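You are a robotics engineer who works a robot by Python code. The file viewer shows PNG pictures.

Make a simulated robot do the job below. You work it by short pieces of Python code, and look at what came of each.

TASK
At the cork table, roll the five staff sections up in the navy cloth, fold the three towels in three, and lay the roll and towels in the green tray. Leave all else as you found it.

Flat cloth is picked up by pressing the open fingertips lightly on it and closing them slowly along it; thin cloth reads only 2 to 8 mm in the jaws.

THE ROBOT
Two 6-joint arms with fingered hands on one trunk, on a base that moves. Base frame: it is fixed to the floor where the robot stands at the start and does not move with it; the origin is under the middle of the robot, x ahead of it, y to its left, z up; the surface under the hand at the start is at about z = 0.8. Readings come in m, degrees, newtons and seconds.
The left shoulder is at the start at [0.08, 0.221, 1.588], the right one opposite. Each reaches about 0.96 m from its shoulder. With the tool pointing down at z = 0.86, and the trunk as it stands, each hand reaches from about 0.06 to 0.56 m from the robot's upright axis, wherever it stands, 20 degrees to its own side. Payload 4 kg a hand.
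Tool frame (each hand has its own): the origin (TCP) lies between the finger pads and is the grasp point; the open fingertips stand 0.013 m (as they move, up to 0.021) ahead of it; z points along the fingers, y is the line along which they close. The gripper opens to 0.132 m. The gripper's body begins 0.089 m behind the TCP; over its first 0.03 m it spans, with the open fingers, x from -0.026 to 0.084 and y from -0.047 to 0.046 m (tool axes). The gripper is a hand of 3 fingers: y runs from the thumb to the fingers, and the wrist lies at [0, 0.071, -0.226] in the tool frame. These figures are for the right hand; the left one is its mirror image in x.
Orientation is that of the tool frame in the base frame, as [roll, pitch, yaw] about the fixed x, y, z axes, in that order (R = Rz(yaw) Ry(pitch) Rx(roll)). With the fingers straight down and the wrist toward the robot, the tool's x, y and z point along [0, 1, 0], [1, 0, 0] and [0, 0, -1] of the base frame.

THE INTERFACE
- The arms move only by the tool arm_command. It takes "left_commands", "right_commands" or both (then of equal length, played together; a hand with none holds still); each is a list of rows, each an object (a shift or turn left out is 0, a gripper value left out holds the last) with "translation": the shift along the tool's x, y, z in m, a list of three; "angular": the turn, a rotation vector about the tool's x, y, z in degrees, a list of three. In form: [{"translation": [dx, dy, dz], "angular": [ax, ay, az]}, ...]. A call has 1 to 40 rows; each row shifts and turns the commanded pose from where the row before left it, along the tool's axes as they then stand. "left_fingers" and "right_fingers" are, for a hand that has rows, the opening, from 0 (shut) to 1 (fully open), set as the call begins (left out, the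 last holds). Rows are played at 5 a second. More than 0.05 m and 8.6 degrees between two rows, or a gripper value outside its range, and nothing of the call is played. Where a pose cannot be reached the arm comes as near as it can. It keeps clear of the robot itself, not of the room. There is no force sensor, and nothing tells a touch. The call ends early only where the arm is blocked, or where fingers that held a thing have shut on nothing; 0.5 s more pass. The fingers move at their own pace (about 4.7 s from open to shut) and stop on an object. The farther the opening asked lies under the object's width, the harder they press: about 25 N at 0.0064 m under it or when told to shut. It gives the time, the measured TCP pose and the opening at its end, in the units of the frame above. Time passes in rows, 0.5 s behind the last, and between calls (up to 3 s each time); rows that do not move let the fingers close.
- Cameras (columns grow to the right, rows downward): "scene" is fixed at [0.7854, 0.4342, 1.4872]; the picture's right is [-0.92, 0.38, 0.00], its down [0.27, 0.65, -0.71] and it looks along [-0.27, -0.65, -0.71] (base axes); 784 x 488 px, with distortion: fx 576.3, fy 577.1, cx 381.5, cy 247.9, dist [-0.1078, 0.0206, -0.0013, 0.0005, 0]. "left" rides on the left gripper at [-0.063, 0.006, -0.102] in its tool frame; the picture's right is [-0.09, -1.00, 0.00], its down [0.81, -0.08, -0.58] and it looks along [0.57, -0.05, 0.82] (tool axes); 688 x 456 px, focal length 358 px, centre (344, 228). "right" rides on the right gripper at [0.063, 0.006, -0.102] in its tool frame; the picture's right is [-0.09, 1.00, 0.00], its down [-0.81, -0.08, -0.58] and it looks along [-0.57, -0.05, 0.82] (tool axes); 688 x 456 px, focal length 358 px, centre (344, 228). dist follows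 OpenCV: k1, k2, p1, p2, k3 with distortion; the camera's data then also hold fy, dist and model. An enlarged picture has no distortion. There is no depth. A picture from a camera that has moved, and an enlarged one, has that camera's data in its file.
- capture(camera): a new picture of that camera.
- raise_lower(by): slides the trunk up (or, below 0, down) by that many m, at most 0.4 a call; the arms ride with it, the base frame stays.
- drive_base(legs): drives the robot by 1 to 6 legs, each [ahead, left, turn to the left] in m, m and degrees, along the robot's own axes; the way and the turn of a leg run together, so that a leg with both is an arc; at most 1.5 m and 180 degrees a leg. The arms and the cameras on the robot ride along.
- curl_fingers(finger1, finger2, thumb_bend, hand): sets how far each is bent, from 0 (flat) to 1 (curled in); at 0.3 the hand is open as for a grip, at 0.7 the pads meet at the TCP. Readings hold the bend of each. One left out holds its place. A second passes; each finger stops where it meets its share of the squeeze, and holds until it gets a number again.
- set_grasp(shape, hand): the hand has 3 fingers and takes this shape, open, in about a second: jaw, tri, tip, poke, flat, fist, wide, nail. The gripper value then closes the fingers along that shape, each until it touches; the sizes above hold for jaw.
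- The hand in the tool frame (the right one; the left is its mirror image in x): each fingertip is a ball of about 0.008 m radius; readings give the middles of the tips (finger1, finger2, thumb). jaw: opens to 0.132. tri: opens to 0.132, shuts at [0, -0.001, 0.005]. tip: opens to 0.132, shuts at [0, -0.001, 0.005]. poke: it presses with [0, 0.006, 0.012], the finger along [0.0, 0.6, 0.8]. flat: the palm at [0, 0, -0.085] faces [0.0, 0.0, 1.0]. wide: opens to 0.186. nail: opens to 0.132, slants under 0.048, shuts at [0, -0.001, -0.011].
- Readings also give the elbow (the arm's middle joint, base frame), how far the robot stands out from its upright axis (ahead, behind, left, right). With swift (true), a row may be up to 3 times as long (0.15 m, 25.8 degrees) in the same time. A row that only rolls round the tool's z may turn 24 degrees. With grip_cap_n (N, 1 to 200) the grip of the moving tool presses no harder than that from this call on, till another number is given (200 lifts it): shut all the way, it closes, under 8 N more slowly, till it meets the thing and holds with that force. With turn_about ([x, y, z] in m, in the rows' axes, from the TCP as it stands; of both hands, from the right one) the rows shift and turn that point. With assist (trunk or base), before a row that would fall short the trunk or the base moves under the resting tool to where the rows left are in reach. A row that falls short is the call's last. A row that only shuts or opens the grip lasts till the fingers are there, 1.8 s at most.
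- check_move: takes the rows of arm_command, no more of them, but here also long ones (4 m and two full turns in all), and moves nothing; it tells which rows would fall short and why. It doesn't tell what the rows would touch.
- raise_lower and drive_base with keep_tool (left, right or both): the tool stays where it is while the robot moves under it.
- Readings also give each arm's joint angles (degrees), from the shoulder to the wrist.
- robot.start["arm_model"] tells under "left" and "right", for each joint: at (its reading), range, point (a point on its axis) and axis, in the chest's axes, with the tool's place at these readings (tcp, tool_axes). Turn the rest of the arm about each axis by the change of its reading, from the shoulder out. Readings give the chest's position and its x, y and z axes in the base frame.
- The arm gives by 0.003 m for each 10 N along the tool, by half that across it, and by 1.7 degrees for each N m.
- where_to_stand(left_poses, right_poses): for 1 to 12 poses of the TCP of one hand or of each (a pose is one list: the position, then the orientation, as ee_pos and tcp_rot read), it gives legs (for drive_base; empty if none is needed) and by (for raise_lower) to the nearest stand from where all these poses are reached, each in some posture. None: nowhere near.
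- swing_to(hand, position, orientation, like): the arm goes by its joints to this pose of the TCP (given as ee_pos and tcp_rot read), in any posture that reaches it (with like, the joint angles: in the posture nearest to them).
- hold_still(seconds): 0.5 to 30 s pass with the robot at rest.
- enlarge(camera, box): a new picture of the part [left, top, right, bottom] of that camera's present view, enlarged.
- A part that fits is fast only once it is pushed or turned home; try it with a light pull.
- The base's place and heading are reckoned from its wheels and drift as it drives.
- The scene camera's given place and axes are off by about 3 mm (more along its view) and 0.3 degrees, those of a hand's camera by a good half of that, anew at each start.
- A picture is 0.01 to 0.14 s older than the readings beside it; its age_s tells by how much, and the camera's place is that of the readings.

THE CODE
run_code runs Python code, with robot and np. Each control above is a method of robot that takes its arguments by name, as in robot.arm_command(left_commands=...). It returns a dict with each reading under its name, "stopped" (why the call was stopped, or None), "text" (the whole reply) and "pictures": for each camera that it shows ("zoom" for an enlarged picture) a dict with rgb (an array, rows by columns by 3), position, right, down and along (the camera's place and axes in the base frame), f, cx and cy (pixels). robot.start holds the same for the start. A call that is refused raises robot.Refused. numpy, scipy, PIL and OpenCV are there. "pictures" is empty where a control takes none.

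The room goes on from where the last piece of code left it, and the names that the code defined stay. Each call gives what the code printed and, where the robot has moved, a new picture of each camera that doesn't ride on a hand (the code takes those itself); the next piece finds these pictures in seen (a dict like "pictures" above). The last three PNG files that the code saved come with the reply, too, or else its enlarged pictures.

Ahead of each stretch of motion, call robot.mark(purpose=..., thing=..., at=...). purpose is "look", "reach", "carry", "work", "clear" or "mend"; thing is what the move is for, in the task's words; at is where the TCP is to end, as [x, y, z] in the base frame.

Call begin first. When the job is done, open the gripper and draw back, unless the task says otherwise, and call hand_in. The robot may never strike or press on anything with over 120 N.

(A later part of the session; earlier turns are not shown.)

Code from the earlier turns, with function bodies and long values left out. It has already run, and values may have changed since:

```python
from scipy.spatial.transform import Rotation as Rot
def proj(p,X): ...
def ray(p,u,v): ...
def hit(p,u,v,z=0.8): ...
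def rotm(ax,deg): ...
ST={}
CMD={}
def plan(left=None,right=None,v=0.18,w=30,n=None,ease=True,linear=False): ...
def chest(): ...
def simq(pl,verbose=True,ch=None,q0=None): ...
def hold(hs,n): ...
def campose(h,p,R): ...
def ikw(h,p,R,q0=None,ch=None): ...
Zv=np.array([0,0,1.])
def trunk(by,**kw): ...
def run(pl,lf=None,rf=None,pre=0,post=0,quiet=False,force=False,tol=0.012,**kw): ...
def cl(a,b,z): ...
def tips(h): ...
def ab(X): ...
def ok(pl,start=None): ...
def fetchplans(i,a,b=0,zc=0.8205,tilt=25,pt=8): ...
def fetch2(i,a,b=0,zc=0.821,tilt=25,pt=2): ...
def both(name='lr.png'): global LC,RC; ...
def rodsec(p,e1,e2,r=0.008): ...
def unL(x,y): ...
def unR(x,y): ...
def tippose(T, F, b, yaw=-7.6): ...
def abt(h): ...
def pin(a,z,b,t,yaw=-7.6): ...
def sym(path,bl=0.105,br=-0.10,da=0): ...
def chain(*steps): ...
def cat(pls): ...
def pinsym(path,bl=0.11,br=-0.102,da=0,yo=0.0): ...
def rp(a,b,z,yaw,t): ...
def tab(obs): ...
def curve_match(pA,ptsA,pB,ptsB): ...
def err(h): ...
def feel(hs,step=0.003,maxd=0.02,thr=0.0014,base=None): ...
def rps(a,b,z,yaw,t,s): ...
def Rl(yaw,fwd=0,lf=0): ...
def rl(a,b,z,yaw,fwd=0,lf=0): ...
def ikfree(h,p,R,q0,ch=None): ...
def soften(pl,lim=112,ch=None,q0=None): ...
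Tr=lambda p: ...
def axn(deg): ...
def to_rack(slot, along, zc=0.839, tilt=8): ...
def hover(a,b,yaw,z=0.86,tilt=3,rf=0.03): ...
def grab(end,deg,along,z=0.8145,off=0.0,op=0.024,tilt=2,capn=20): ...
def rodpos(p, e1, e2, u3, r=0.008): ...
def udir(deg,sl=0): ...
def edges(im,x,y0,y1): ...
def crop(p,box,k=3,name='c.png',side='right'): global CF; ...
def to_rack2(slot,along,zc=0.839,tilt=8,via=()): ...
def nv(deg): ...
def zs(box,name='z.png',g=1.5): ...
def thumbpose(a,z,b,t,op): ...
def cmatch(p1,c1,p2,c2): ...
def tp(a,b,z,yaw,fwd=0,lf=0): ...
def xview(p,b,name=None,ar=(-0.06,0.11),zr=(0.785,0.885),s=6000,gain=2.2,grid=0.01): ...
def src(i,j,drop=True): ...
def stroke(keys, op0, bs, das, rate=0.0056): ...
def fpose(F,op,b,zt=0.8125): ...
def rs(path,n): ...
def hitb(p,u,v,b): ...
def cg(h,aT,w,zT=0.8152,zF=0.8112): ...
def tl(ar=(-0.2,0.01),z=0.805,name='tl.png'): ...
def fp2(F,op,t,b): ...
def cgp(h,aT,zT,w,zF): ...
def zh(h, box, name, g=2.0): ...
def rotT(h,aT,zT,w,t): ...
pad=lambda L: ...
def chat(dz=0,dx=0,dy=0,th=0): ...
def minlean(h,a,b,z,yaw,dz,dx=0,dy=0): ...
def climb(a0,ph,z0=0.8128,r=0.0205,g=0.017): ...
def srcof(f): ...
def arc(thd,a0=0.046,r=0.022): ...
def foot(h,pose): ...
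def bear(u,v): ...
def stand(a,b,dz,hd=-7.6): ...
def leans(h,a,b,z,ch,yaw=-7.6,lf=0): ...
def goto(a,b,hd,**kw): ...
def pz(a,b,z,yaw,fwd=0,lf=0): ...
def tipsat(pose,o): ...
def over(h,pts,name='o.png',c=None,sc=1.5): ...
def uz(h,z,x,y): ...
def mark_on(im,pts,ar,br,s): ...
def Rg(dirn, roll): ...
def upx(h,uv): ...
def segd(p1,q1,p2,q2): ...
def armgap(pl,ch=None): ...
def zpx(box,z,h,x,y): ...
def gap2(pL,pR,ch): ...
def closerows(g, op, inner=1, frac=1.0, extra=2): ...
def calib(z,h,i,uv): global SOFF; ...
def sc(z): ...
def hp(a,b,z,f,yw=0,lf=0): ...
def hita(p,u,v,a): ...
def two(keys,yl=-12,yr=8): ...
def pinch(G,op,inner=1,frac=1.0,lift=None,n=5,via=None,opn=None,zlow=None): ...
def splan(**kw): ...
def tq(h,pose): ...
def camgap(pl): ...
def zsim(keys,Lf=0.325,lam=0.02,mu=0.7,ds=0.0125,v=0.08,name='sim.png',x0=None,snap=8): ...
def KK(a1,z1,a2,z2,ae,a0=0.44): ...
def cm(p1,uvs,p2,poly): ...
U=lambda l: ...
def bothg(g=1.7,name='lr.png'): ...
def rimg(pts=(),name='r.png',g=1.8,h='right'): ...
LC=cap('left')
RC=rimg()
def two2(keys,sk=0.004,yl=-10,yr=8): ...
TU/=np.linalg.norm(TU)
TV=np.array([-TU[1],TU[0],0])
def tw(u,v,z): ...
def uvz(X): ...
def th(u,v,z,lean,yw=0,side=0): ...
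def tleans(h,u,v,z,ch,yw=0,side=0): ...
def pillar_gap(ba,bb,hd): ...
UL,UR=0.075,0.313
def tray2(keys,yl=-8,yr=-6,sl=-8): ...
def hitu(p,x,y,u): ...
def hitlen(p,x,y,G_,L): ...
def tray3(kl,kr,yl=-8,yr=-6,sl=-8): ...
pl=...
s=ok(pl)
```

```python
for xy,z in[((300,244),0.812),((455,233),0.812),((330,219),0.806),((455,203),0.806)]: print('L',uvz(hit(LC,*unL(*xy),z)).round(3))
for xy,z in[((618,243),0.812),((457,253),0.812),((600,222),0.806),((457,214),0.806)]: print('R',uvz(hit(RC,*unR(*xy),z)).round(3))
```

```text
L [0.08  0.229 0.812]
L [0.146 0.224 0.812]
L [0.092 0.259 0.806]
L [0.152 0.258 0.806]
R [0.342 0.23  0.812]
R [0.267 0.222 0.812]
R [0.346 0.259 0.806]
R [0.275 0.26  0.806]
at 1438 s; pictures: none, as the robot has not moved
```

```python
pa,pb=chain(dict(**tray3([(0.19,0.885,47),(0.236,0.926,51)],[(0.195,0.888,49),(0.264,0.93,57)]),v=0.1),
            dict(**tray3([(0.238,0.906,50),(0.212,0.881,47),(0.19,0.851,44),(0.176,0.828,42)],[(0.267,0.911,56),(0.227,0.888,52),(0.196,0.855,47),(0.176,0.828,44)]),v=0.07))
pl=soften(cat([pa,pb]));s=ok(pl);print(s,armgap(pl),max(np.linalg.norm(a[0]-b[0]) for a,b in zip(pl['left'],pl['right'])))
if s=='OK':
    robot.mark(purpose='mend',thing='orange towel',at=pl['left'][-1][0].round(3).tolist())
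    run(pl);bothg(1.3)
```

```text
OK 0.175 0.23853104682753526
t 1443.2 stopped None base [0.1798, 0.0876, 58.3] chest z 1.366
  left [0.646 0.555 0.83 ] [137.4, 5.8, 170.7] w 0.0013 q [-40.6, 38.6, 0.0, 49.1, 0.4, -81.2, 62.9] err [-0.2 -1.  -1.4]
  right [0.883 0.573 0.832] [135.8, -0.1, 177.9] w 0.0034 q [16.5, 47.0, 0.0, 33.8, 3.1, -77.8, -46.5] err [0.5 1.  0.5]
at 1443 s; pictures: scene, lr.png
```

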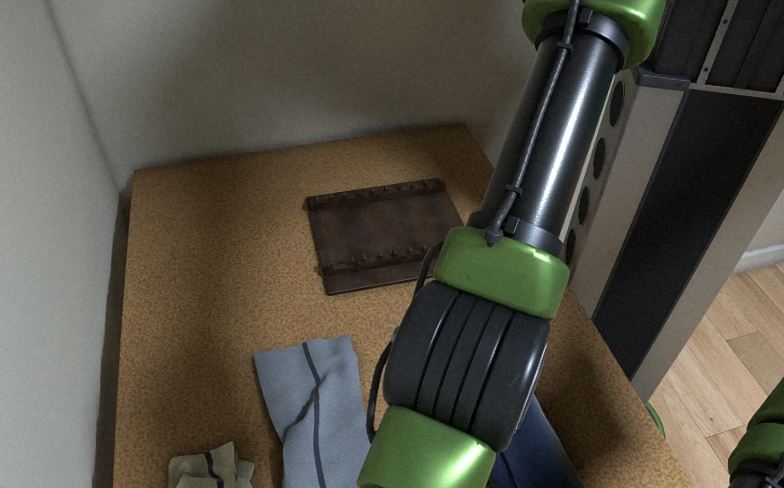

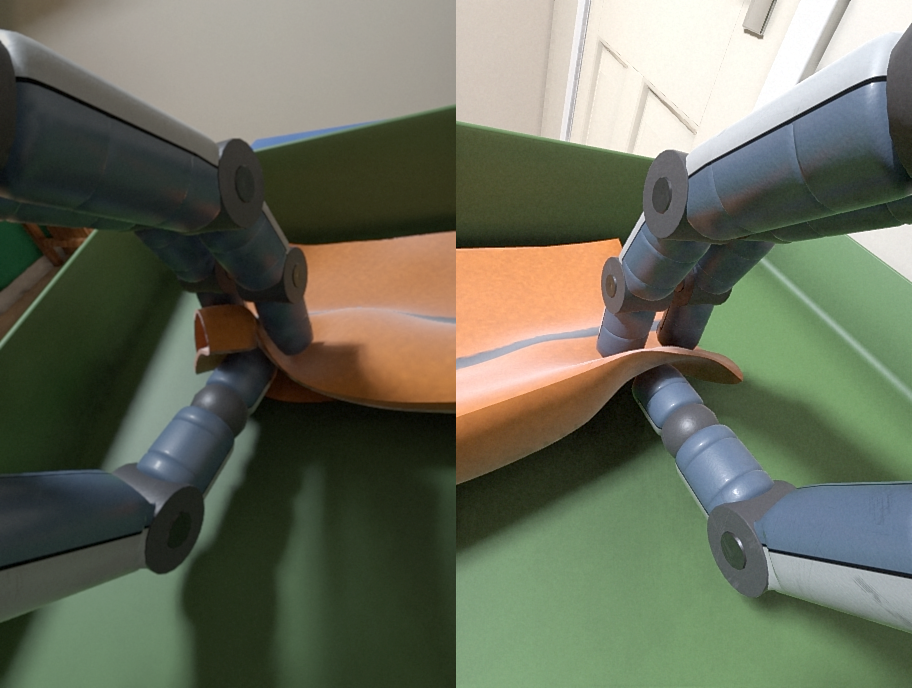

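```python
p1,p2=chain(dict(**tray3([(0.16,0.835,42)],[(0.16,0.836,44)]),n=6,ease=False),
            dict(**tray3([(0.125,0.86,42),(0.07,0.95,42)],[(0.125,0.861,44),(0.07,0.95,42)]),v=0.14))
pl=soften(cat([p1,p2]));s=ok(pl);print(s,armgap(pl))
if s=='OK':
    robot.mark(purpose='clear',thing='orange towel',at=pl['left'][-1][0].round(3).tolist())
    run(pl,0.05,0.05);bothg(1.3)
```

```text
OK 0.147
t 1446.5 stopped None base [0.1798, 0.0876, 58.3] chest z 1.366
  left [0.653 0.449 0.952] [137.5, 5.9, 170.6] w 0.0505 q [-50.7, 36.3, 0.0, 73.7, -0.7, -103.4, 72.8] err [-0.2 -1.6 -1.5]
  right [0.89  0.467 0.954] [137.7, -0.1, 177.7] w 0.0502 q [24.3, 34.6, 0.0, 77.2, 2.0, -110.3, -52.8] err [ 0.5 -0.1 -0.1]
at 1447 s; pictures: scene, lr.png
```

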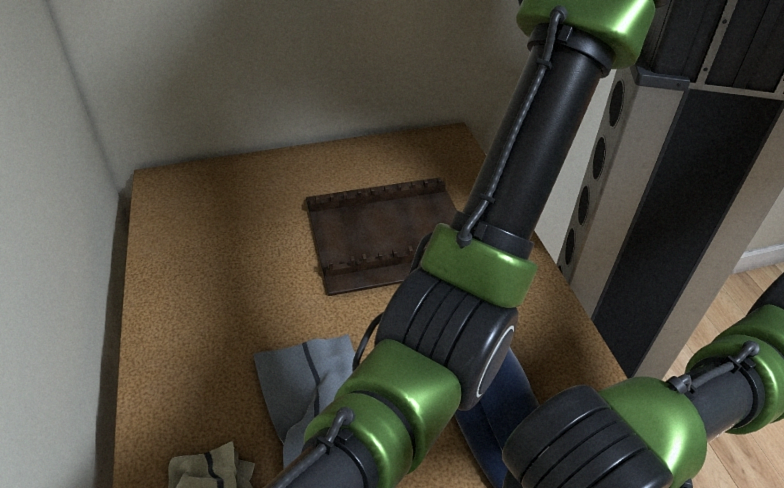

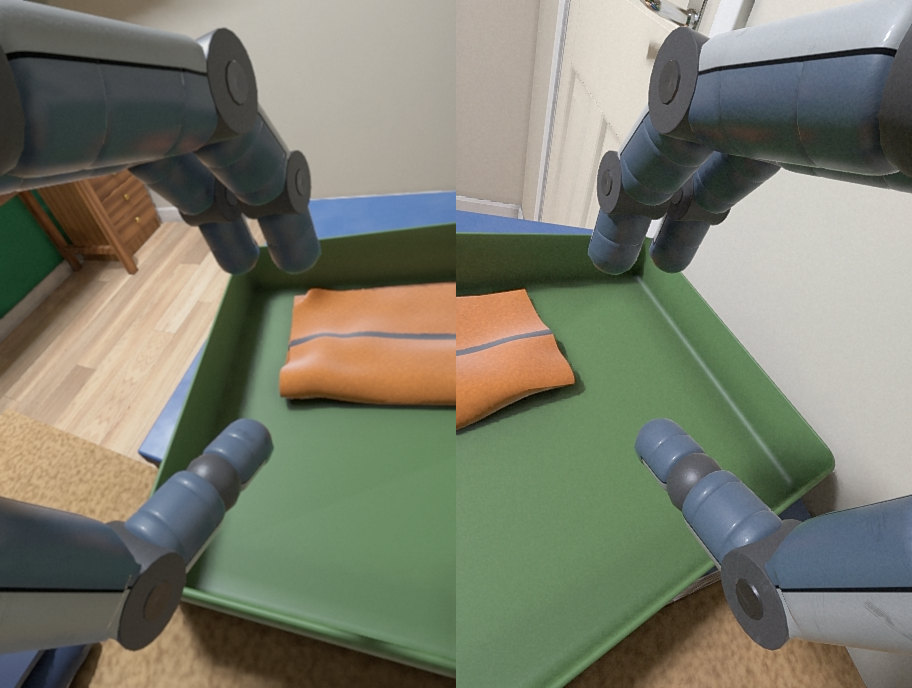

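```python
def rel(pose,ba,bb,hd):
    # where the hand must be now so that it is at pose once the base stands at (ba,bb,hd)
    x,y,t=ST['robot x, y, heading'];B=cl(ba,bb,0);Rz=rotm([0,0,1],t-hd)
    return (np.array([x,y,0])+Rz@(pose[0]-B),Rz@pose[1])
print('orange',[uvz(hit(LC,*unL(*xy),0.812)).round(3).tolist() for xy in[(282,397),(294,296)]],[uvz(hit(RC,*unR(*xy),0.812)).round(3).tolist() for xy in[(574,383),(525,290)]])
for ba,cz in((-0.375,1.55),(-0.375,1.58),(-0.42,1.55),(-0.42,1.52),(-0.46,1.52)):
    ch=stand(ba,-0.07,cz-1.558)
    print(ba,cz,[(leans('left',0.0,0.116,z,ch),leans('right',0.0,-0.09,z,ch)) for z in(0.813,0.86,0.92)])
ch=stand(-0.307,-0.113,1.366-1.558,58.3)
for cz in(1.42,1.366,1.32,1.28):
    ch=stand(-0.307,-0.113,cz-1.558,58.3)
    print(cz,[(tleans('left',0.115,0.07,z,ch,0,0),tleans('right',0.32,0.07,z,ch,0,0)) for z in(0.82,0.88,0.92)])
```

```text
orange [[0.049, 0.135, 0.812], [0.044, 0.249, 0.812]] [[0.34, 0.149, 0.812], [0.339, 0.254, 0.812]]
-0.375 1.55 [((0, 88), (-16, 88)), ((12, 88), (4, 88)), ((20, 88), (16, 88))]
-0.375 1.58 [((-16, 88), (-8, 88)), ((4, 88), (-20, 88)), ((16, 88), (12, 88))]
-0.42 1.55 [((-16, 88), (-8, 88)), ((12, 88), (0, 88)), ((20, 88), (16, 88))]
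-0.42 1.52 [((8, 88), (-12, 88)), ((16, 88), (12, 88)), ((28, 88), (24, 88))]
-0.46 1.52 [((4, 88), (-8, 88)), ((16, 88), (-16, 88)), ((28, 88), (24, 88))]
1.42 [(None, (32, 68)), (None, (20, 80)), (None, (12, 80))]
1.366 [(None, (20, 80)), (None, (12, 80)), ((16, 52), (4, 80))]
1.32 [(None, (12, 80)), ((16, 56), (4, 80)), ((8, 68), (0, 80))]
1.28 [((24, 48), (8, 80)), ((8, 68), (0, 80)), ((0, 76), (48, 80))]
at 1447 s; pictures: none, as the robot has not moved
```

```python
def feas(h,pose,ch):
    q,e=ikw(h,*pose,None,ch);return e<0.001 and abs(q[5])<113.5 and q[3]>14
best=[]
for hd,ba,bb in((45,-0.28,-0.125),(50,-0.29,-0.12),(55,-0.30,-0.117),(60,-0.31,-0.113)):
    for cz in(1.33,1.30,1.27):
        ch=stand(ba,bb,cz-1.558,hd);o=[]
        for h,u,sd in(('left',0.122,-10),('right',0.328,0)):
            o.append([next((f for f in range(0,44,3) if feas(h,th(u,0.095,z,f,-4,sd),ch)),None) for z in(0.819,0.885)])
        print(hd,cz,round(pillar_gap(ba,bb,hd),3),o)
for ba in(-0.62,-0.66,-0.70):
    for cz in(1.33,1.30,1.27):
        ch=stand(ba,-0.03,cz-1.558)
        print(ba,cz,[[next((f for f in range(0,44,3) if feas(h,hp(0,b,z,f),ch)),None) for z in(0.809,0.885)] for h,b in(('left',0.116),('right',-0.09))])
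```

```text
45 1.33 0.027 [[0, 0], [39, 27]]
45 1.3 0.027 [[0, 0], [33, 24]]
45 1.27 0.027 [[0, 24], [30, 24]]
50 1.33 0.026 [[0, 0], [30, 21]]
50 1.3 0.026 [[0, 0], [27, 18]]
50 1.27 0.026 [[0, 0], [24, 18]]
55 1.33 0.026 [[6, 0], [24, 18]]
55 1.3 0.026 [[0, 0], [21, 15]]
55 1.27 0.026 [[0, 0], [18, 12]]
60 1.33 0.026 [[24, 9], [21, 12]]
60 1.3 0.026 [[15, 3], [15, 9]]
60 1.27 0.026 [[9, 0], [12, 36]]
-0.62 1.33 [[33, None], [33, None]]
-0.62 1.3 [[39, None], [36, None]]
-0.62 1.27 [[None, None], [42, None]]
-0.66 1.33 [[30, 42], [27, 42]]
-0.66 1.3 [[36, None], [33, None]]
-0.66 1.27 [[42, None], [39, None]]
-0.7 1.33 [[12, 39], [15, 36]]
-0.7 1.3 [[30, None], [12, 42]]
-0.7 1.27 [[36, None], [33, None]]
at 1447 s; pictures: none, as the robot has not moved
```

```python
def minlean(h,f_pose,ch,rng=range(0,46,3)):
    for f in rng:
        p,R=f_pose(f)
        for q0 in (None,np.array([0,50,0,30,0,-105,0.])):
            q,e=ikw(h,p,R,q0,ch)
            if e<0.001 and abs(q[5])<113.8 and q[3]>10: return f,int(q[3])
    return None
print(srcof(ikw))
for cz in(1.42,1.38,1.34,1.30):
    for ba in(-0.60,-0.64,-0.68,-0.72):
        ch=stand(ba,-0.03,cz-1.558)
        print(cz,ba,[minlean(h,lambda f:hp(0,b,0.809,f),ch) for h,b in(('left',0.116),('right',-0.09))])
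```

```text
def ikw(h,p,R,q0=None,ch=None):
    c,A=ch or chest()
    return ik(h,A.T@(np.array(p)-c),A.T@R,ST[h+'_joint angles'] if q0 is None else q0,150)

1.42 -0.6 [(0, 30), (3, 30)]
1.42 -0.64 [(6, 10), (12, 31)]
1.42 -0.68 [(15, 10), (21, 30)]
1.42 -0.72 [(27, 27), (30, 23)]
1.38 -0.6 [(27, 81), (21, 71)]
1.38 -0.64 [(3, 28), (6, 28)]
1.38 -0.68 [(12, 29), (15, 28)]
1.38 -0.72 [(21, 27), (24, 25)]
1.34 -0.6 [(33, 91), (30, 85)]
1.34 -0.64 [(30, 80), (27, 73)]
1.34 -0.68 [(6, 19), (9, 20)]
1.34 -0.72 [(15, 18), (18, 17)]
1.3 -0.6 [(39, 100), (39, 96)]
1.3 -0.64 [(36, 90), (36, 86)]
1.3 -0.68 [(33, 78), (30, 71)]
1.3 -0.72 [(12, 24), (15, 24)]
at 1447 s; pictures: none, as the robot has not moved
```

```python
robot.mark(purpose='reach',thing='roll',at=cl(0,0.116,0.93).round(3).tolist())
trunk(0.065)
FS=(-0.585,-0.03,-7.6)
pl=splan(left=[rel(hp(0.0,0.116,0.945,42),*FS)],right=[rel(hp(0.0,-0.09,0.945,42),*FS)],v=0.2)
simq(pl);s=ok(pl);print(s,armgap(pl),camgap(pl).min())
if s=='OK':
    run(pl,0.132,0.132,quiet=True)
    goto(*FS)
    bothg(1.6)
```

```text
t 1447.9 stopped None base [0.1798, 0.0876, 58.3] chest z 1.4303
  left [0.652 0.449 1.017] [137.5, 5.8, 170.7] w 0.0505 q [-50.7, 36.2, 0.0, 73.7, -0.7, -103.5, 72.8] err [0. 0. 0.]
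  right [0.889 0.466 1.018] [137.7, -0.1, 177.7] w 0.0502 q [24.3, 34.5, 0.0, 77.4, 2.1, -110.4, -52.8] err [0. 0. 0.]
left n 12 maxerr 0.0001@11 qmin [ -50.    7.    0.   74.   -1. -112.   11.] qmax [ -11.   36.    0.  106.    0. -104.   71.] maxstep 7.0 end elbow/wrist [[0.09, 0.33, 1.06], [0.31, 0.58, 1.16]]
right n 12 maxerr 0.0001@11 qmin [ -21.   10.    0.   78.   -1. -112.  -51.] qmax [  24.   34.    0.  104.    2. -110.   21.] maxstep 8.0 end elbow/wrist [[0.42, 0.14, 1.07], [0.48, 0.47, 1.16]]
OK 0.15 0.08
leg [ -0.198   0.233 -65.9  ]
t 1455.0 stopped None base [-0.0844, 0.2068, -6.7] chest z 1.4302
  left [0.513 0.273 0.948] [138.1, 0.3, 82.7] w 0.1317 q [-11.1, 7.0, 0.0, 106.6, -0.1, -111.5, 10.7] err [0. 0. 0.]
  right [0.484 0.068 0.948] [138.3, 0.4, 83.4] w 0.1309 q [-21.1, 9.7, 0.0, 103.0, -1.1, -111.1, 20.4] err [0. 0. 0.]
took 3.4 [-0.585 -0.03   0.   ]
at 1455 s; pictures: scene, lr.png
```

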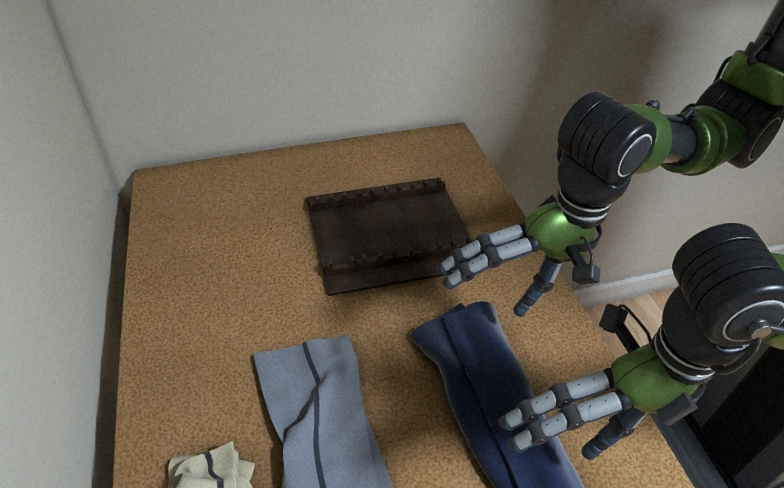

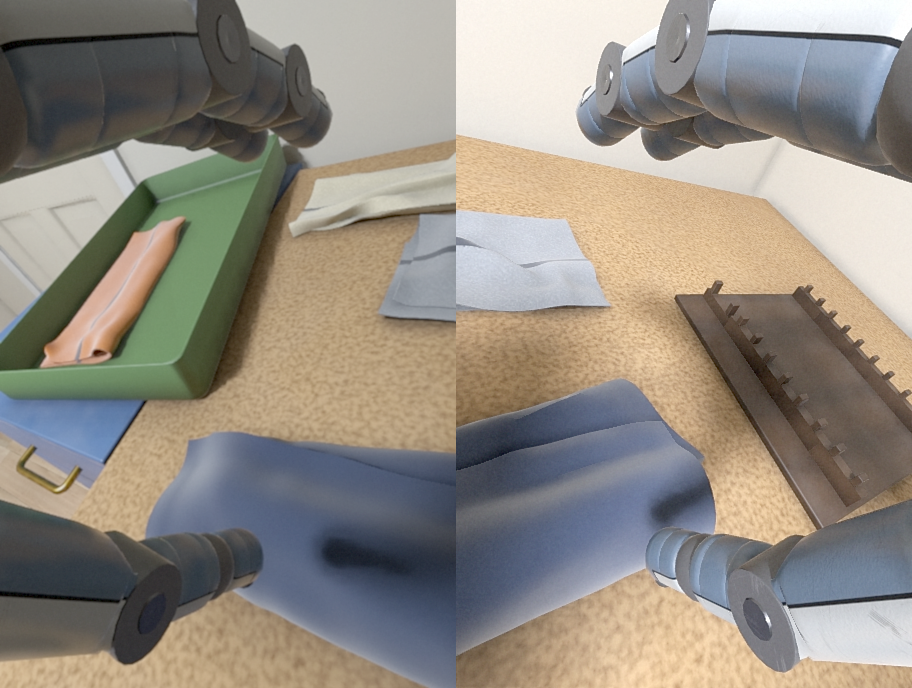

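```python
Z=zs([390,280,620,488],'z.png',2.0)
print([np.round(proj(Z,t),1) for t in tips('right')],[np.round(proj(Z,t),1) for t in tips('left')])
for n_,xy,z in[('far L',(189,440),0.815),('far2',(300,440),0.82),('far3',(455,450),0.82),('near1',(240,592),0.812),('near2',(340,645),0.812),('near3',(420,686),0.812),('end',(147,530),0.825),('tray corner',(207,397),0.803)]: print('L',n_,ab(hit(LC,*unL(*xy),z)).round(3))
for n_,xy,z in[('far R',(625,380),0.815),('far2',(540,398),0.82),('far3',(457,417),0.82),('near1',(645,570),0.812),('near2',(550,615),0.812),('near3',(457,660),0.812),('end',(714,510),0.82),('hem',(660,420),0.83),('hem2',(457,470),0.83),('rack NL',(818,530),0.805),('rack FL',(676,295),0.81)]: print('R',n_,ab(hit(RC,*unR(*xy),z)).round(3))
```

```text
[array([273.5,  25.6]), array([256.3,  -8.6]), array([430.3,  78.7])] [array([425.8, 353.9]), array([453.4, 409.2]), array([618. , 418.4])]
L far L [0.004 0.224 0.815]
L far2 [0.026 0.14  0.82 ]
L far3 [0.044 0.056 0.82 ]
L near1 [-0.065  0.143  0.812]
L near2 [-0.062  0.09   0.812]
L near3 [-0.061  0.057  0.812]
L end [-0.061  0.209  0.825]
L tray corner [0.049 0.24  0.803]
R far R [ 0.071 -0.147  0.815]
R far2 [ 0.064 -0.083  0.82 ]
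R far3 [ 0.06  -0.037  0.82 ]
R near1 [-0.05  -0.114  0.812]
R near2 [-0.05  -0.064  0.812]
R near3 [-0.049 -0.027  0.812]
R end [-0.038 -0.166  0.82 ]
R hem [ 0.025 -0.151  0.83 ]
R hem2 [ 0.024 -0.034  0.83 ]
R rack NL [-0.077 -0.25   0.805]
R rack FL [ 0.174 -0.248  0.81 ]
at 1455 s; pictures: z.png
```

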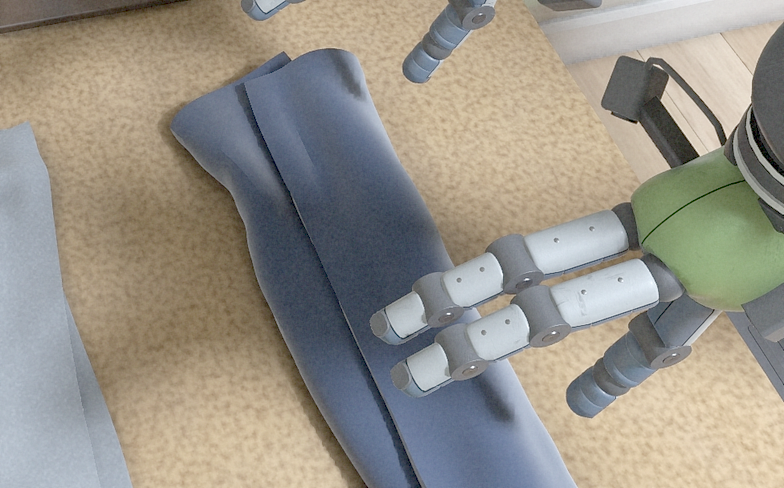

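```python
G=dict(left=hp(-0.014,0.127,0.8095,1,4),right=hp(0.003,-0.079,0.8095,1,4))
pl=soften(plan(left=[hp(-0.012,0.125,0.885,26,3),hp(-0.014,0.127,0.84,10,4),G['left']],right=[hp(0.003,-0.081,0.885,26,3),hp(0.003,-0.079,0.84,10,4),G['right']],v=0.1,w=22),lim=113.6)
simq(pl);s=ok(pl);print(s,armgap(pl),camgap(pl).min())
for h in pl:
    T=np.array([[ab(t) for t in tipsat(p,0.132)] for p in pl[h]]);print(h,'thumb a,z',T[::2,2][:,[0,2]].round(3).tolist(),'finger',T[::2,0][:,[0,2]].round(3).tolist())
```

```text
left n 12 maxerr 0.0001@11 qmin [ -11.    8.    0.   69.    0. -114.   11.] qmax [  -7.   21.    0.  105.    8. -112.   13.] maxstep 5.0 end elbow/wrist [[0.18, 0.38, 1.09], [0.51, 0.3, 1.05]]
right n 12 maxerr 0.0001@0 qmin [ -21.   11.    0.   26.   -1. -114.   13.] qmax [ -16.   44.    0.  101.    9. -109.   20.] maxstep 24.0 end elbow/wrist [[0.25, 0.03, 1.19], [0.56, 0.08, 1.04]]
OK 0.207 0.081
left thumb a,z [[-0.056, 0.893], [-0.068, 0.87], [-0.076, 0.847], [-0.079, 0.829], [-0.082, 0.812], [-0.084, 0.794]] finger [[0.056, 0.989], [0.053, 0.955], [0.051, 0.922], [0.053, 0.894], [0.054, 0.865], [0.057, 0.833]]
right thumb a,z [[-0.056, 0.892], [-0.06, 0.872], [-0.063, 0.85], [-0.065, 0.833], [-0.067, 0.817], [-0.071, 0.812]] finger [[0.057, 0.988], [0.063, 0.953], [0.068, 0.919], [0.071, 0.89], [0.074, 0.859], [0.076, 0.816]]
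at 1455 s; pictures: scene
```

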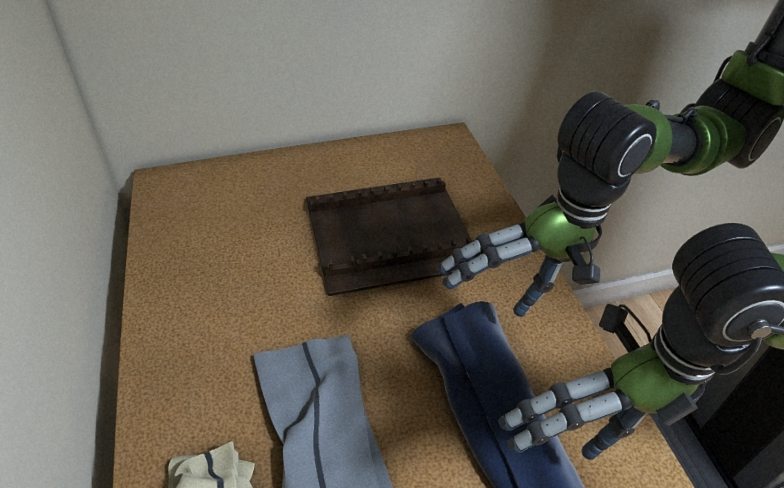

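```python
def qs(h,pose,ch):
    q,e=ikfree(h,*pose,np.array([-10,35,0,45,5,-110,12.]),ch);return (int(q[3]),round(q[5],1),round(e,3))
for ba,bb in((-0.585,-0.03),(-0.55,-0.03),(-0.52,-0.03)):
    for cz in(1.43,1.445,1.46,1.48,1.50):
        ch=stand(ba,bb,cz-1.558,-6.7);print(ba,bb,cz,[qs(h,G[h],ch) for h in G])
```

```text
-0.585 -0.03 1.43 [(45, np.float64(-118.1), np.float64(0.0)), (26, np.float64(-108.9), np.float64(0.0))]
-0.585 -0.03 1.445 [(40, np.float64(-114.4), np.float64(0.0)), (4, np.float64(-96.4), np.float64(0.003))]
-0.585 -0.03 1.46 [(34, np.float64(-110.1), np.float64(0.0)), (5, np.float64(-95.9), np.float64(0.016))]
-0.585 -0.03 1.48 [(19, np.float64(-101.1), np.float64(0.0)), (5, np.float64(-94.6), np.float64(0.027))]
-0.585 -0.03 1.5 [(5, np.float64(-92.3), np.float64(0.015)), (5, np.float64(-93.4), np.float64(0.039))]
-0.55 -0.03 1.43 [(58, np.float64(-123.2), np.float64(0.0)), (47, np.float64(-118.0), np.float64(0.0))]
-0.55 -0.03 1.445 [(55, np.float64(-120.2), np.float64(0.0)), (42, np.float64(-114.5), np.float64(0.0))]
-0.55 -0.03 1.46 [(51, np.float64(-117.1), np.float64(0.0)), (36, np.float64(-110.4), np.float64(0.0))]
-0.55 -0.03 1.48 [(44, np.float64(-112.4), np.float64(0.0)), (24, np.float64(-102.9), np.float64(0.0))]
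-0.55 -0.03 1.5 [(36, np.float64(-106.8), np.float64(0.0)), (22, np.float64(-100.5), np.float64(0.011))]
-0.52 -0.03 1.43 [(67, np.float64(-126.2), np.float64(0.0)), (57, np.float64(-122.0), np.float64(0.0))]
-0.52 -0.03 1.445 [(64, np.float64(-123.4), np.float64(0.0)), (54, np.float64(-119.1), np.float64(0.0))]
-0.52 -0.03 1.46 [(60, np.float64(-120.6), np.float64(0.0)), (49, np.float64(-115.9), np.float64(0.0))]
-0.52 -0.03 1.48 [(55, np.float64(-116.5), np.float64(0.0)), (43, np.float64(-111.1), np.float64(0.0))]
-0.52 -0.03 1.5 [(49, np.float64(-112.1), np.float64(0.0)), (34, np.float64(-105.3), np.float64(0.0))]
at 1455 s; pictures: none, as the robot has not moved
```

```python
robot.mark(purpose='reach',thing='roll',at=G['left'][0].round(3).tolist())
trunk(0.05,keep_tool='both')
goto(-0.547,-0.03,-6.7,keep_tool='both')
pl=soften(plan(left=[hp(-0.013,0.126,0.89,26,3),hp(-0.014,0.127,0.845,12,4),hp(-0.014,0.127,0.816,1.5,4)],right=[hp(0.003,-0.081,0.89,26,3),hp(0.003,-0.079,0.845,12,4),hp(0.003,-0.079,0.816,1.5,4)],v=0.08,w=18),lim=114)
simq(pl);s=ok(pl);print(s,armgap(pl),camgap(pl).min())
for h in pl:
    T=np.array([[ab(t) for t in tipsat(p,0.132)] for p in pl[h]]);print(h,'thumb a,z',T[1::2,2][:,[0,2]].round(3).tolist(),T[-1].round(3).tolist())
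```

```text
t 1456.4 stopped None base [-0.0844, 0.2068, -6.7] chest z 1.4807
  left [0.512 0.274 0.948] [138.1, 0.3, 82.8] w 0.1317 q [-11.1, 5.3, 0.0, 100.0, -0.1, -103.2, 10.8] err [0. 0. 0.]
  right [0.484 0.069 0.947] [138.3, 0.4, 83.3] w 0.1309 q [-21.2, 8.1, 0.0, 96.4, -1.1, -102.9, 20.7] err [0. 0. 0.]
leg [ 0.038 -0.001  0.   ]
t 1457.9 stopped None base [-0.0505, 0.1986, -7.0] chest z 1.4805
  left [0.512 0.273 0.949] [138.1, 0.3, 82.7] w 0.1317 q [-12.1, -0.4, 0.0, 106.6, -0.1, -104.2, 11.7] err [0. 0. 0.]
  right [0.483 0.068 0.948] [138.2, 0.4, 83.3] w 0.1309 q [-23.2, 2.8, 0.0, 102.9, -1.1, -104.1, 22.6] err [0. 0. 0.]
took 1.5 [-0.55  -0.033  0.   ]
left n 14 maxerr 0.0001@0 qmin [ -12.    1.    0.   55.    0. -114.   12.] qmax [  -7.   24.    0.  105.    7. -105.   13.] maxstep 6.0 end elbow/wrist [[0.24, 0.37, 1.15], [0.56, 0.29, 1.05]]
right n 14 maxerr 0.0001@0 qmin [ -23.    4.    0.   32.   -1. -112.   14.] qmax [ -18.   37.    0.  101.    9. -104.   22.] maxstep 9.0 end elbow/wrist [[0.26, 0.02, 1.21], [0.56, 0.08, 1.05]]
OK 0.207 0.081
left thumb a,z [[-0.062, 0.888], [-0.074, 0.872], [-0.08, 0.857], [-0.084, 0.842], [-0.085, 0.826], [-0.087, 0.815], [-0.087, 0.812]] [[0.059, 0.145, 0.821], [0.061, 0.121, 0.821], [-0.087, 0.121, 0.812]]
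right thumb a,z [[-0.058, 0.887], [-0.061, 0.872], [-0.064, 0.857], [-0.067, 0.843], [-0.069, 0.83], [-0.071, 0.82], [-0.071, 0.815]] [[0.076, -0.062, 0.818], [0.078, -0.086, 0.818], [-0.071, -0.084, 0.815]]
at 1458 s; pictures: scene
```

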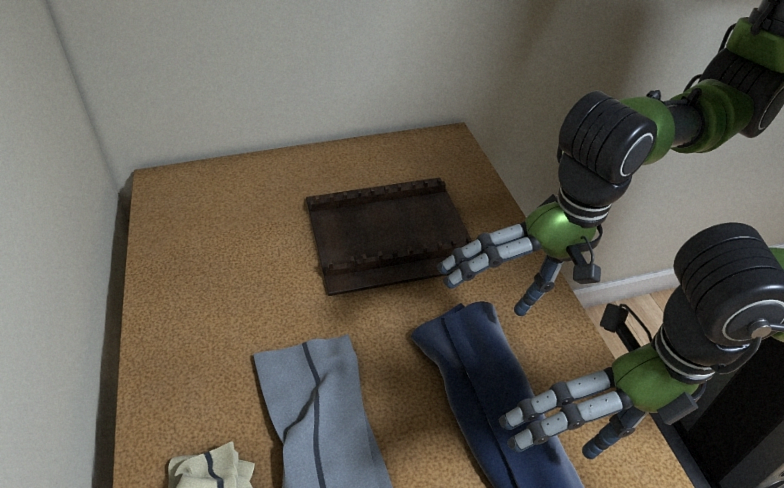

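```python
G=dict(left=hp(-0.014,0.127,0.8105,0.5,4),right=hp(0.003,-0.079,0.8105,0.5,4))
pl={h:pl[h]+[G[h]] for h in pl}
print(ok(pl))
run(pl)
for h in G: print(h,abt(h))
bothg(1.7)
```

```text
OK
t 1462.2 stopped None base [-0.0506, 0.1986, -7.0] chest z 1.4805
  left [0.504 0.287 0.815] [179.5, 0.1, 86.2] w 0.1317 q [-7.0, 26.8, 0.0, 49.0, 7.1, -114.5, 10.9] err [ 1.3 -0.  -1. ]
  right [0.493 0.08  0.815] [179.6, -0.1, 86.4] w 0.1309 q [-17.7, 38.3, 0.0, 29.0, 9.4, -105.6, 13.7] err [ 1.1  0.1 -0.5]
left [[0.0621, 0.12, 0.8099], [0.0605, 0.1441, 0.8104], [-0.0869, 0.1227, 0.8097]]
right [[0.077, -0.0613, 0.8108], [0.0783, -0.0858, 0.8104], [-0.0706, -0.0846, 0.8111]]
at 1462 s; pictures: scene, lr.png
```

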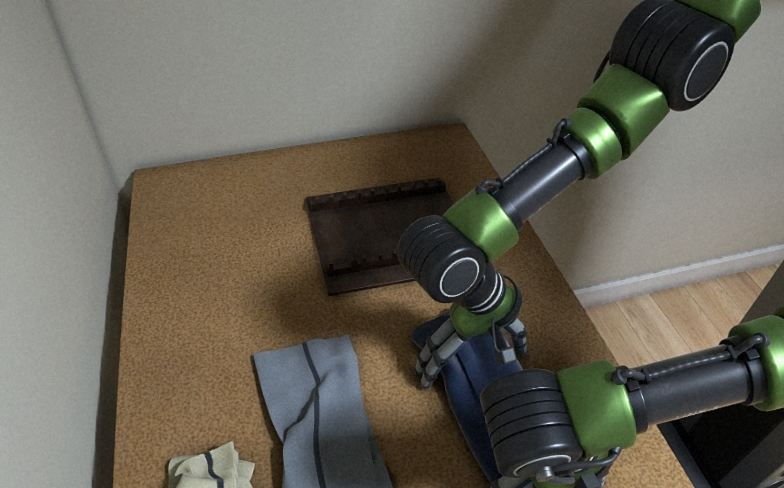

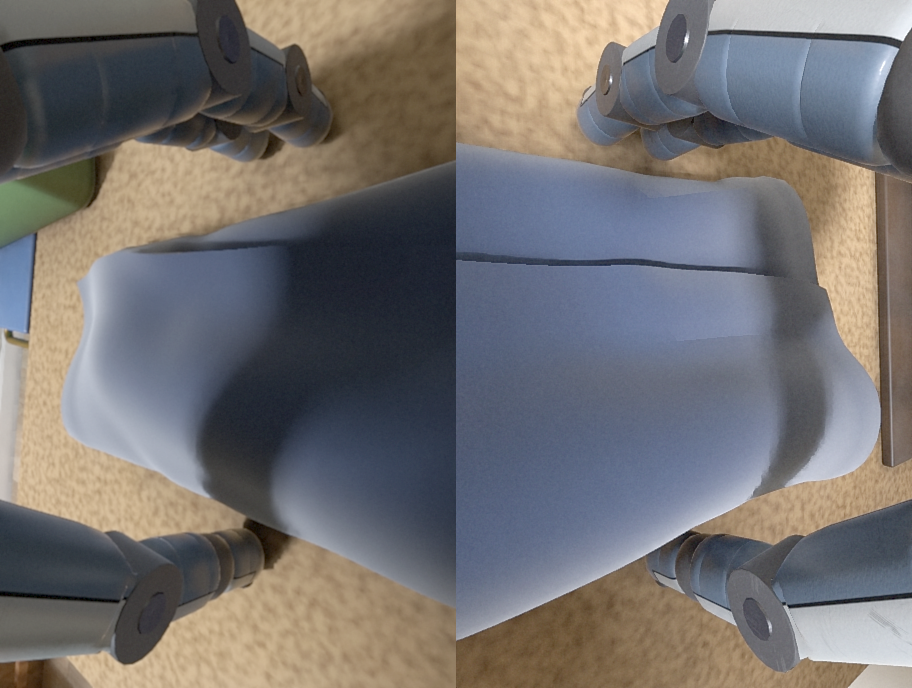

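```python
run({h:[(CMD[h][0]-Zv*0.0007,CMD[h][1])]*12 for h in G},0.07,0.07,quiet=True,grip_cap_n=12)
for h in G: print(h,abt(h),ST[h+'_width'],err(h).round(4))
bothg(1.7)
```

```text
left [[0.0212, 0.1178, 0.8102], [0.0195, 0.141, 0.8098], [-0.0469, 0.1251, 0.8095]] 0.05 [ 0.001 -0.    -0.   ]
right [[0.0367, -0.0645, 0.8093], [0.0399, -0.0881, 0.809], [-0.0309, -0.0813, 0.8096]] 0.0524 [ 0.001  0.    -0.001]
at 1466 s; pictures: scene, lr.png
```

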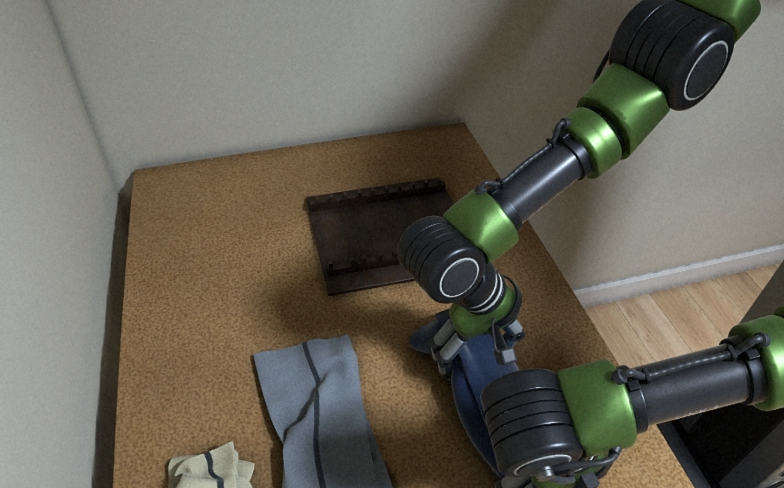

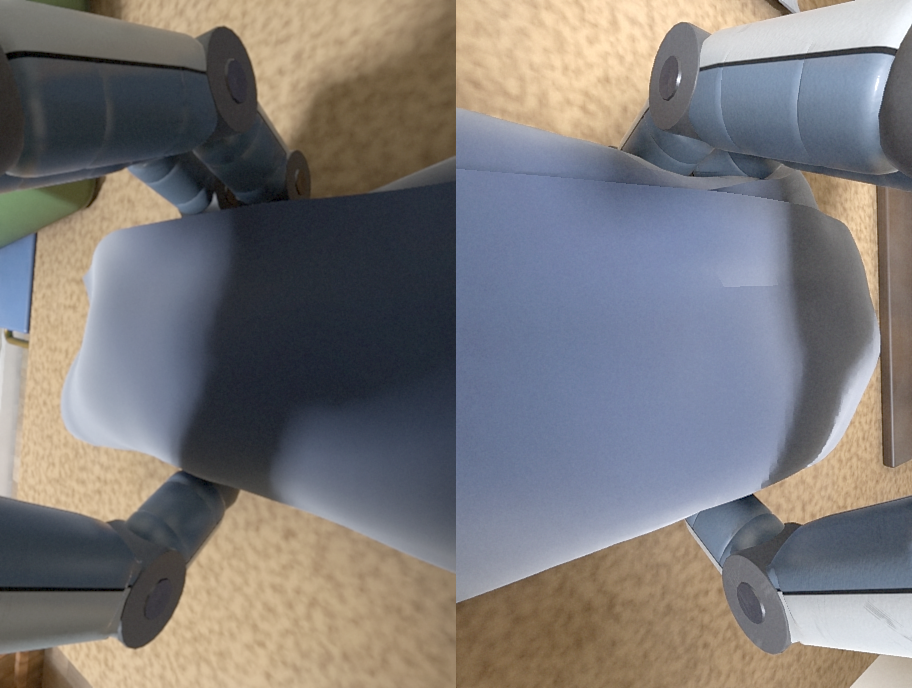

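```python
run(hold(['left','right'],11),0,0,quiet=True,grip_cap_n=14)
for h in G: print(h,abt(h),ST[h+'_width'],ST[h+'_fingertips'],err(h).round(4))
bothg(1.7)
Z=zs([390,280,560,420],'z.png',2.0)
```

```text
left [[0.0058, 0.116, 0.811], [0.0073, 0.1407, 0.8095], [-0.031, 0.1251, 0.8132]] 0.0289 [[-0.0122, 0.0178, 0.0036], [0.0123, 0.0209, 0.0051], [-0.0007, -0.0183, 0.001]] [ 0.001 -0.    -0.   ]
right [[0.0155, -0.0657, 0.8099], [0.0183, -0.0898, 0.8099], [-0.0084, -0.0797, 0.8112]] 0.0165 [[0.0122, 0.0128, 0.004], [-0.012, 0.0139, 0.004], [0.0, -0.012, 0.0025]] [ 0.001  0.    -0.001]
at 1469 s; pictures: scene, lr.png, z.png
```

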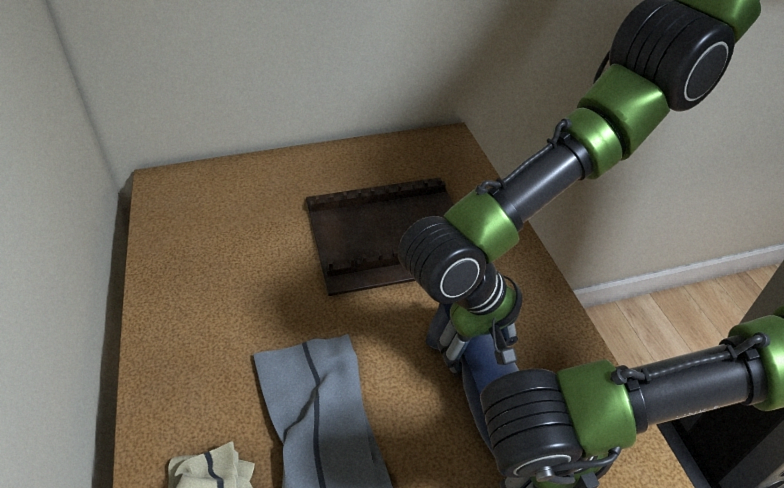

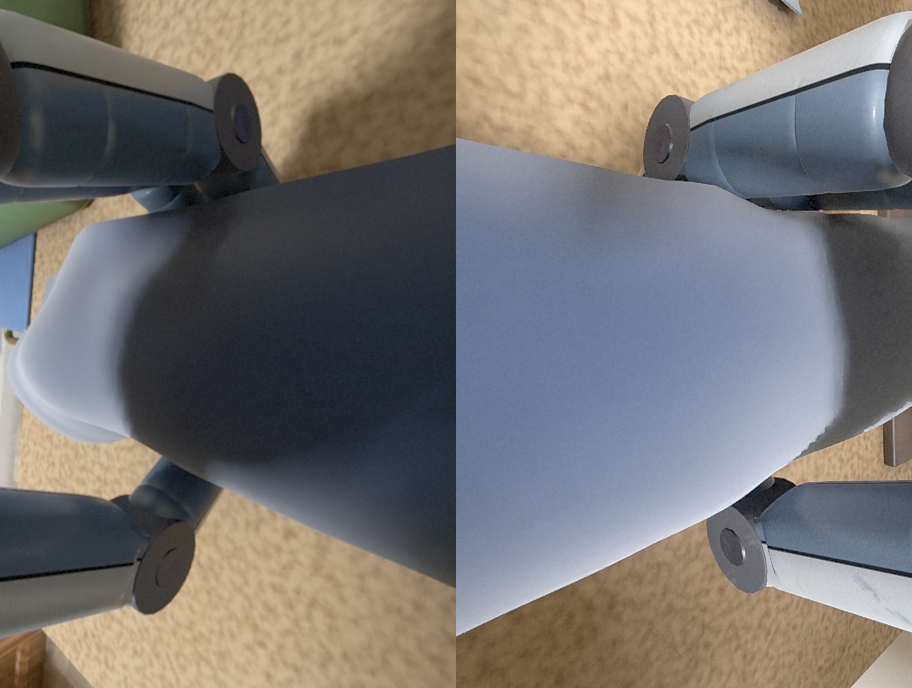

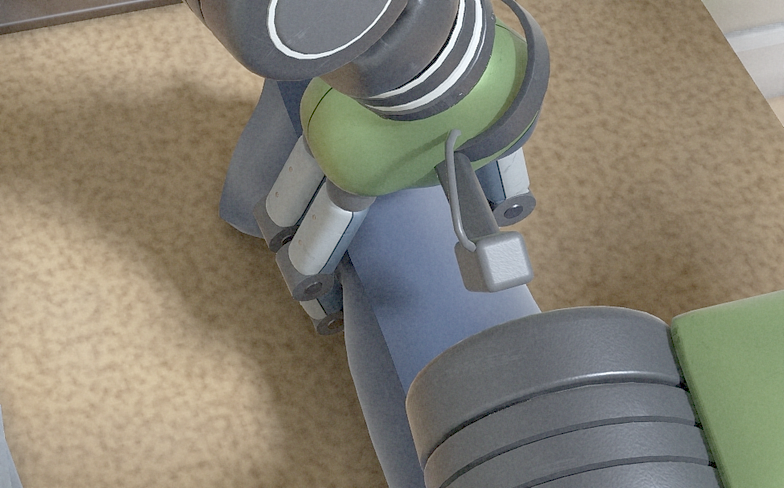

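```python
robot.mark(purpose='carry',thing='roll',at=tw(0.125,0.095,0.82).round(3).tolist())
pl=soften(plan(left=[hp(-0.010,0.127,0.832,5,4)],right=[hp(0.007,-0.079,0.832,5,4)],n=5),lim=114)
print([np.round(Rot.from_matrix(pl[h][-1][1].T@CMD[h][1]).magnitude()*57.3,1) for h in G])
run(pl)
for h in G: print(h,ST[h+'_width'],ST[h+'_fingertips'])
bothg(1.7)
Z=zs([390,280,560,420],'z.png',2.0)
```

```text
[np.float64(10.3), np.float64(4.5)]
t 1470.7 stopped None base [-0.0506, 0.1986, -7.0] chest z 1.4805
  left [0.507 0.286 0.836] [169.3, 1.2, 86.9] w 0.0272 q [-7.3, 17.5, 0.0, 68.5, 7.1, -114.4, 12.2] err [ 0.7 -0.6 -0.8]
  right [0.495 0.079 0.836] [175.0, 0.0, 86.4] w 0.015 q [-18.0, 29.9, 0.0, 48.6, 9.0, -112.2, 15.5] err [-0.4 -0.7 -0.6]
left 0.0272 [[-0.0124, 0.0172, 0.0054], [0.0123, 0.0209, 0.0051], [-0.0004, -0.0184, 0.0018]]
right 0.015 [[0.0117, 0.0131, 0.0047], [-0.012, 0.0139, 0.004], [0.0, -0.012, 0.0025]]
at 1471 s; pictures: scene, lr.png, z.png
```

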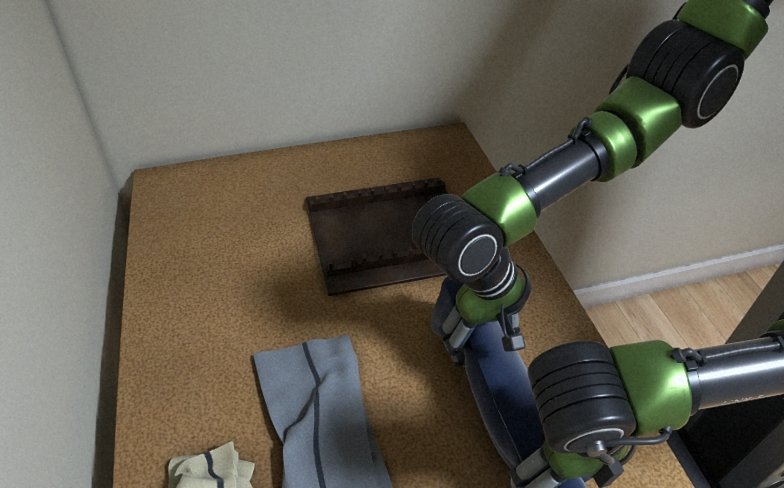

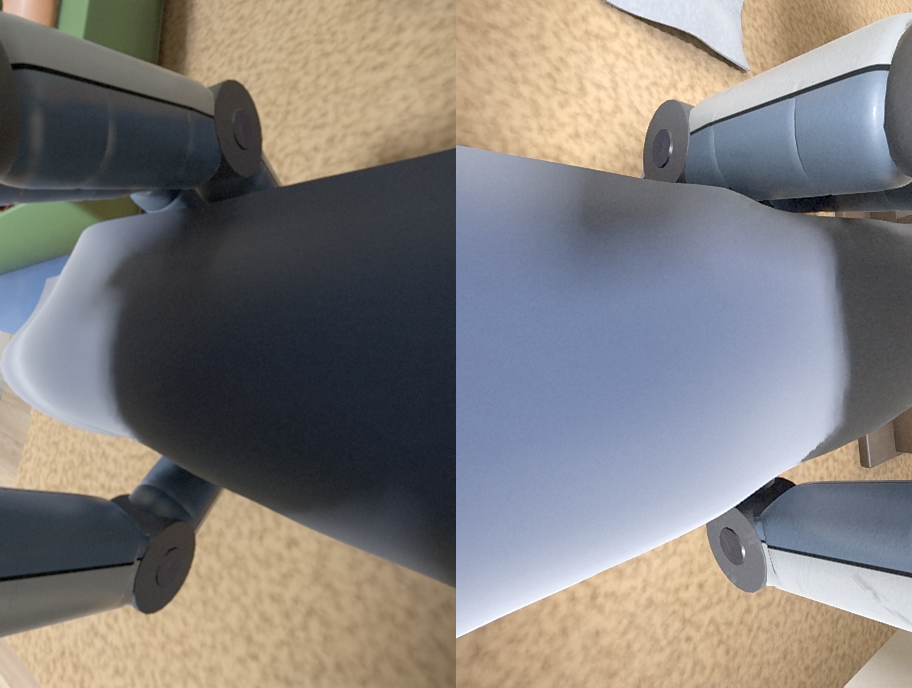

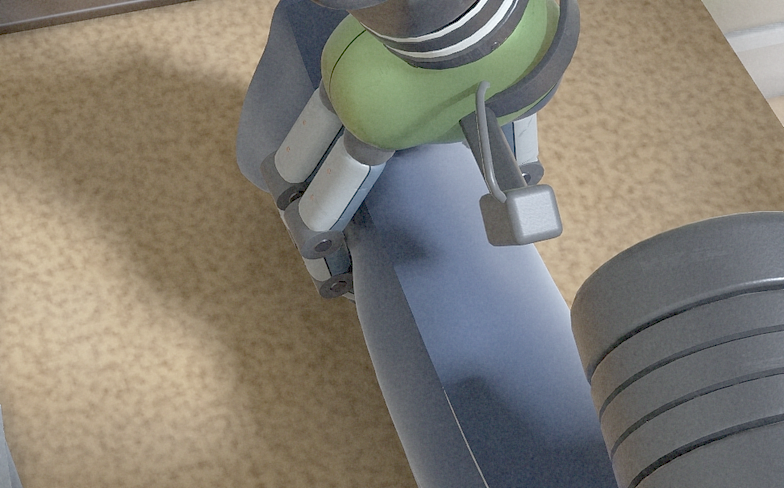

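```python
SEP=0.2067
def pair(C,yaw,lean,sl=0,yl=0,yr=0):
    # C: midpoint of the tips; yaw: direction (base frame) in which the fingers face
    n=np.array([np.cos(np.radians(yaw)),np.sin(np.radians(yaw)),0]);l=np.array([-n[1],n[0],0]);o={}
    for h,sg,sd,yw in(('left',1,sl,yl),('right',-1,0,yr)):
        R=rotm([0,0,1],yaw+yw+7.6)@Rl(-7.6,lean,sd);o[h]=(C+sg*l*SEP/2-R[:,2]*0.005,R)
    return o
def pl2(ps): return {h:[p[h] for p in ps] for h in('left','right')}
for a,z in((0.03,0.87),(0.06,0.9),(0.09,0.93),(0.11,0.93),(0.12,0.95)):
    print(a,z,[(f,[qs(h,pair(cl(a,0.024,z),-2.9,f)[h],chest())[:2] for h in('left','right')]) for f in(14,20,26)])
TY=np.degrees(np.arctan2(TV[1],TV[0]))
for hd,ba,bb in((57,-0.305,-0.115),(60,-0.31,-0.113)):
  for cz in(1.29,1.27,1.25):
    ch=stand(ba,bb,cz-1.558,hd)
    print(hd,cz,[(f,[qs(h,pair(tw(0.228,0.095,0.819),TY,f,-6,-3,-3)[h],ch) for h in('left','right')]) for f in(10,16)])
```

```text
0.03 0.87 [(14, [(70, np.float64(-116.5)), (60, np.float64(-112.6))]), (20, [(76, np.float64(-112.6)), (67, np.float64(-109.4))]), (26, [(81, np.float64(-107.7)), (73, np.float64(-105.2))])]
0.06 0.9 [(14, [(68, np.float64(-119.0)), (57, np.float64(-114.5))]), (20, [(74, np.float64(-115.4)), (65, np.float64(-111.8))]), (26, [(80, np.float64(-110.9)), (71, np.float64(-108.0))])]
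0.09 0.93 [(14, [(64, np.float64(-120.7)), (52, np.float64(-115.6))]), (20, [(71, np.float64(-117.6)), (61, np.float64(-113.5))]), (26, [(77, np.float64(-113.6)), (68, np.float64(-110.2))])]
0.11 0.93 [(14, [(57, np.float64(-118.0)), (43, np.float64(-111.7))]), (20, [(66, np.float64(-115.4)), (54, np.float64(-110.7))]), (26, [(72, np.float64(-111.8)), (62, np.float64(-107.9))])]
0.12 0.95 [(14, [(57, np.float64(-120.0)), (43, np.float64(-113.6))]), (20, [(66, np.float64(-117.5)), (54, np.float64(-112.7))]), (26, [(73, np.float64(-114.0)), (63, np.float64(-110.1))])]
57 1.29 [(10, [(2, np.float64(-79.5), np.float64(0.005)), (2, np.float64(-94.3), np.float64(0.024))]), (16, [(24, np.float64(-87.4), np.float64(0.0)), (30, np.float64(-103.3), np.float64(0.005))])]
57 1.27 [(10, [(21, np.float64(-90.1), np.float64(0.0)), (9, np.float64(-99.1), np.float64(0.023))]), (16, [(31, np.float64(-92.1), np.float64(0.0)), (20, np.float64(-100.0), np.float64(0.0))])]
57 1.25 [(10, [(29, np.float64(-95.0), np.float64(0.0)), (22, np.float64(-106.8), np.float64(0.012))]), (16, [(36, np.float64(-95.8), np.float64(0.0)), (28, np.float64(-105.4), np.float64(0.0))])]
60 1.29 [(10, [(9, np.float64(-83.7), np.float64(0.027)), (22, np.float64(-103.5), np.float64(0.016))]), (16, [(22, np.float64(-86.5), np.float64(0.013)), (23, np.float64(-99.6), np.float64(0.0))])]
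60 1.27 [(10, [(22, np.float64(-90.8), np.float64(0.015)), (2, np.float64(-93.2), np.float64(0.008))]), (16, [(17, np.float64(-85.5), np.float64(0.013)), (31, np.float64(-104.6), np.float64(0.0))])]
60 1.25 [(10, [(2, np.float64(-80.8), np.float64(0.008)), (10, np.float64(-100.7), np.float64(0.002))]), (16, [(19, np.float64(-88.2), np.float64(0.0)), (35, np.float64(-108.5), np.float64(0.0))])]
at 1471 s; pictures: none, as the robot has not moved
```

```python
c=campose('left',np.zeros(3),np.eye(3))
def toolpt(xy,x0):
    d=ray(c,*unL(*xy));return (c['position']+d*(x0-c['position'][0])/d[0]).round(4)
for n_,xy in[('op0 knuckle',(182,510)),('op.028',(165,568)),('op.046',(160,590)),('op.05',(158,597)),('op.132',(152,612))]: print(n_,toolpt(xy,-0.012))
print('disc edge',toolpt((160,635),-0.012),toolpt((158,556),-0.012))
print('finger knuckle op.05',toolpt((235,78),-0.023),'op0',toolpt((242,160),-0.023))
```

```text
op0 knuckle [-0.012 -0.036 -0.043]
op.028 [-0.012 -0.048 -0.047]
op.046 [-0.012 -0.052 -0.048]
op.05 [-0.012 -0.053 -0.049]
op.132 [-0.012 -0.056 -0.05 ]
disc edge [-0.012 -0.063 -0.047] [-0.012 -0.044 -0.049]
finger knuckle op.05 [-0.023  0.05  -0.05 ] op0 [-0.023  0.037 -0.045]
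at 1471 s; pictures: none, as the robot has not moved
```

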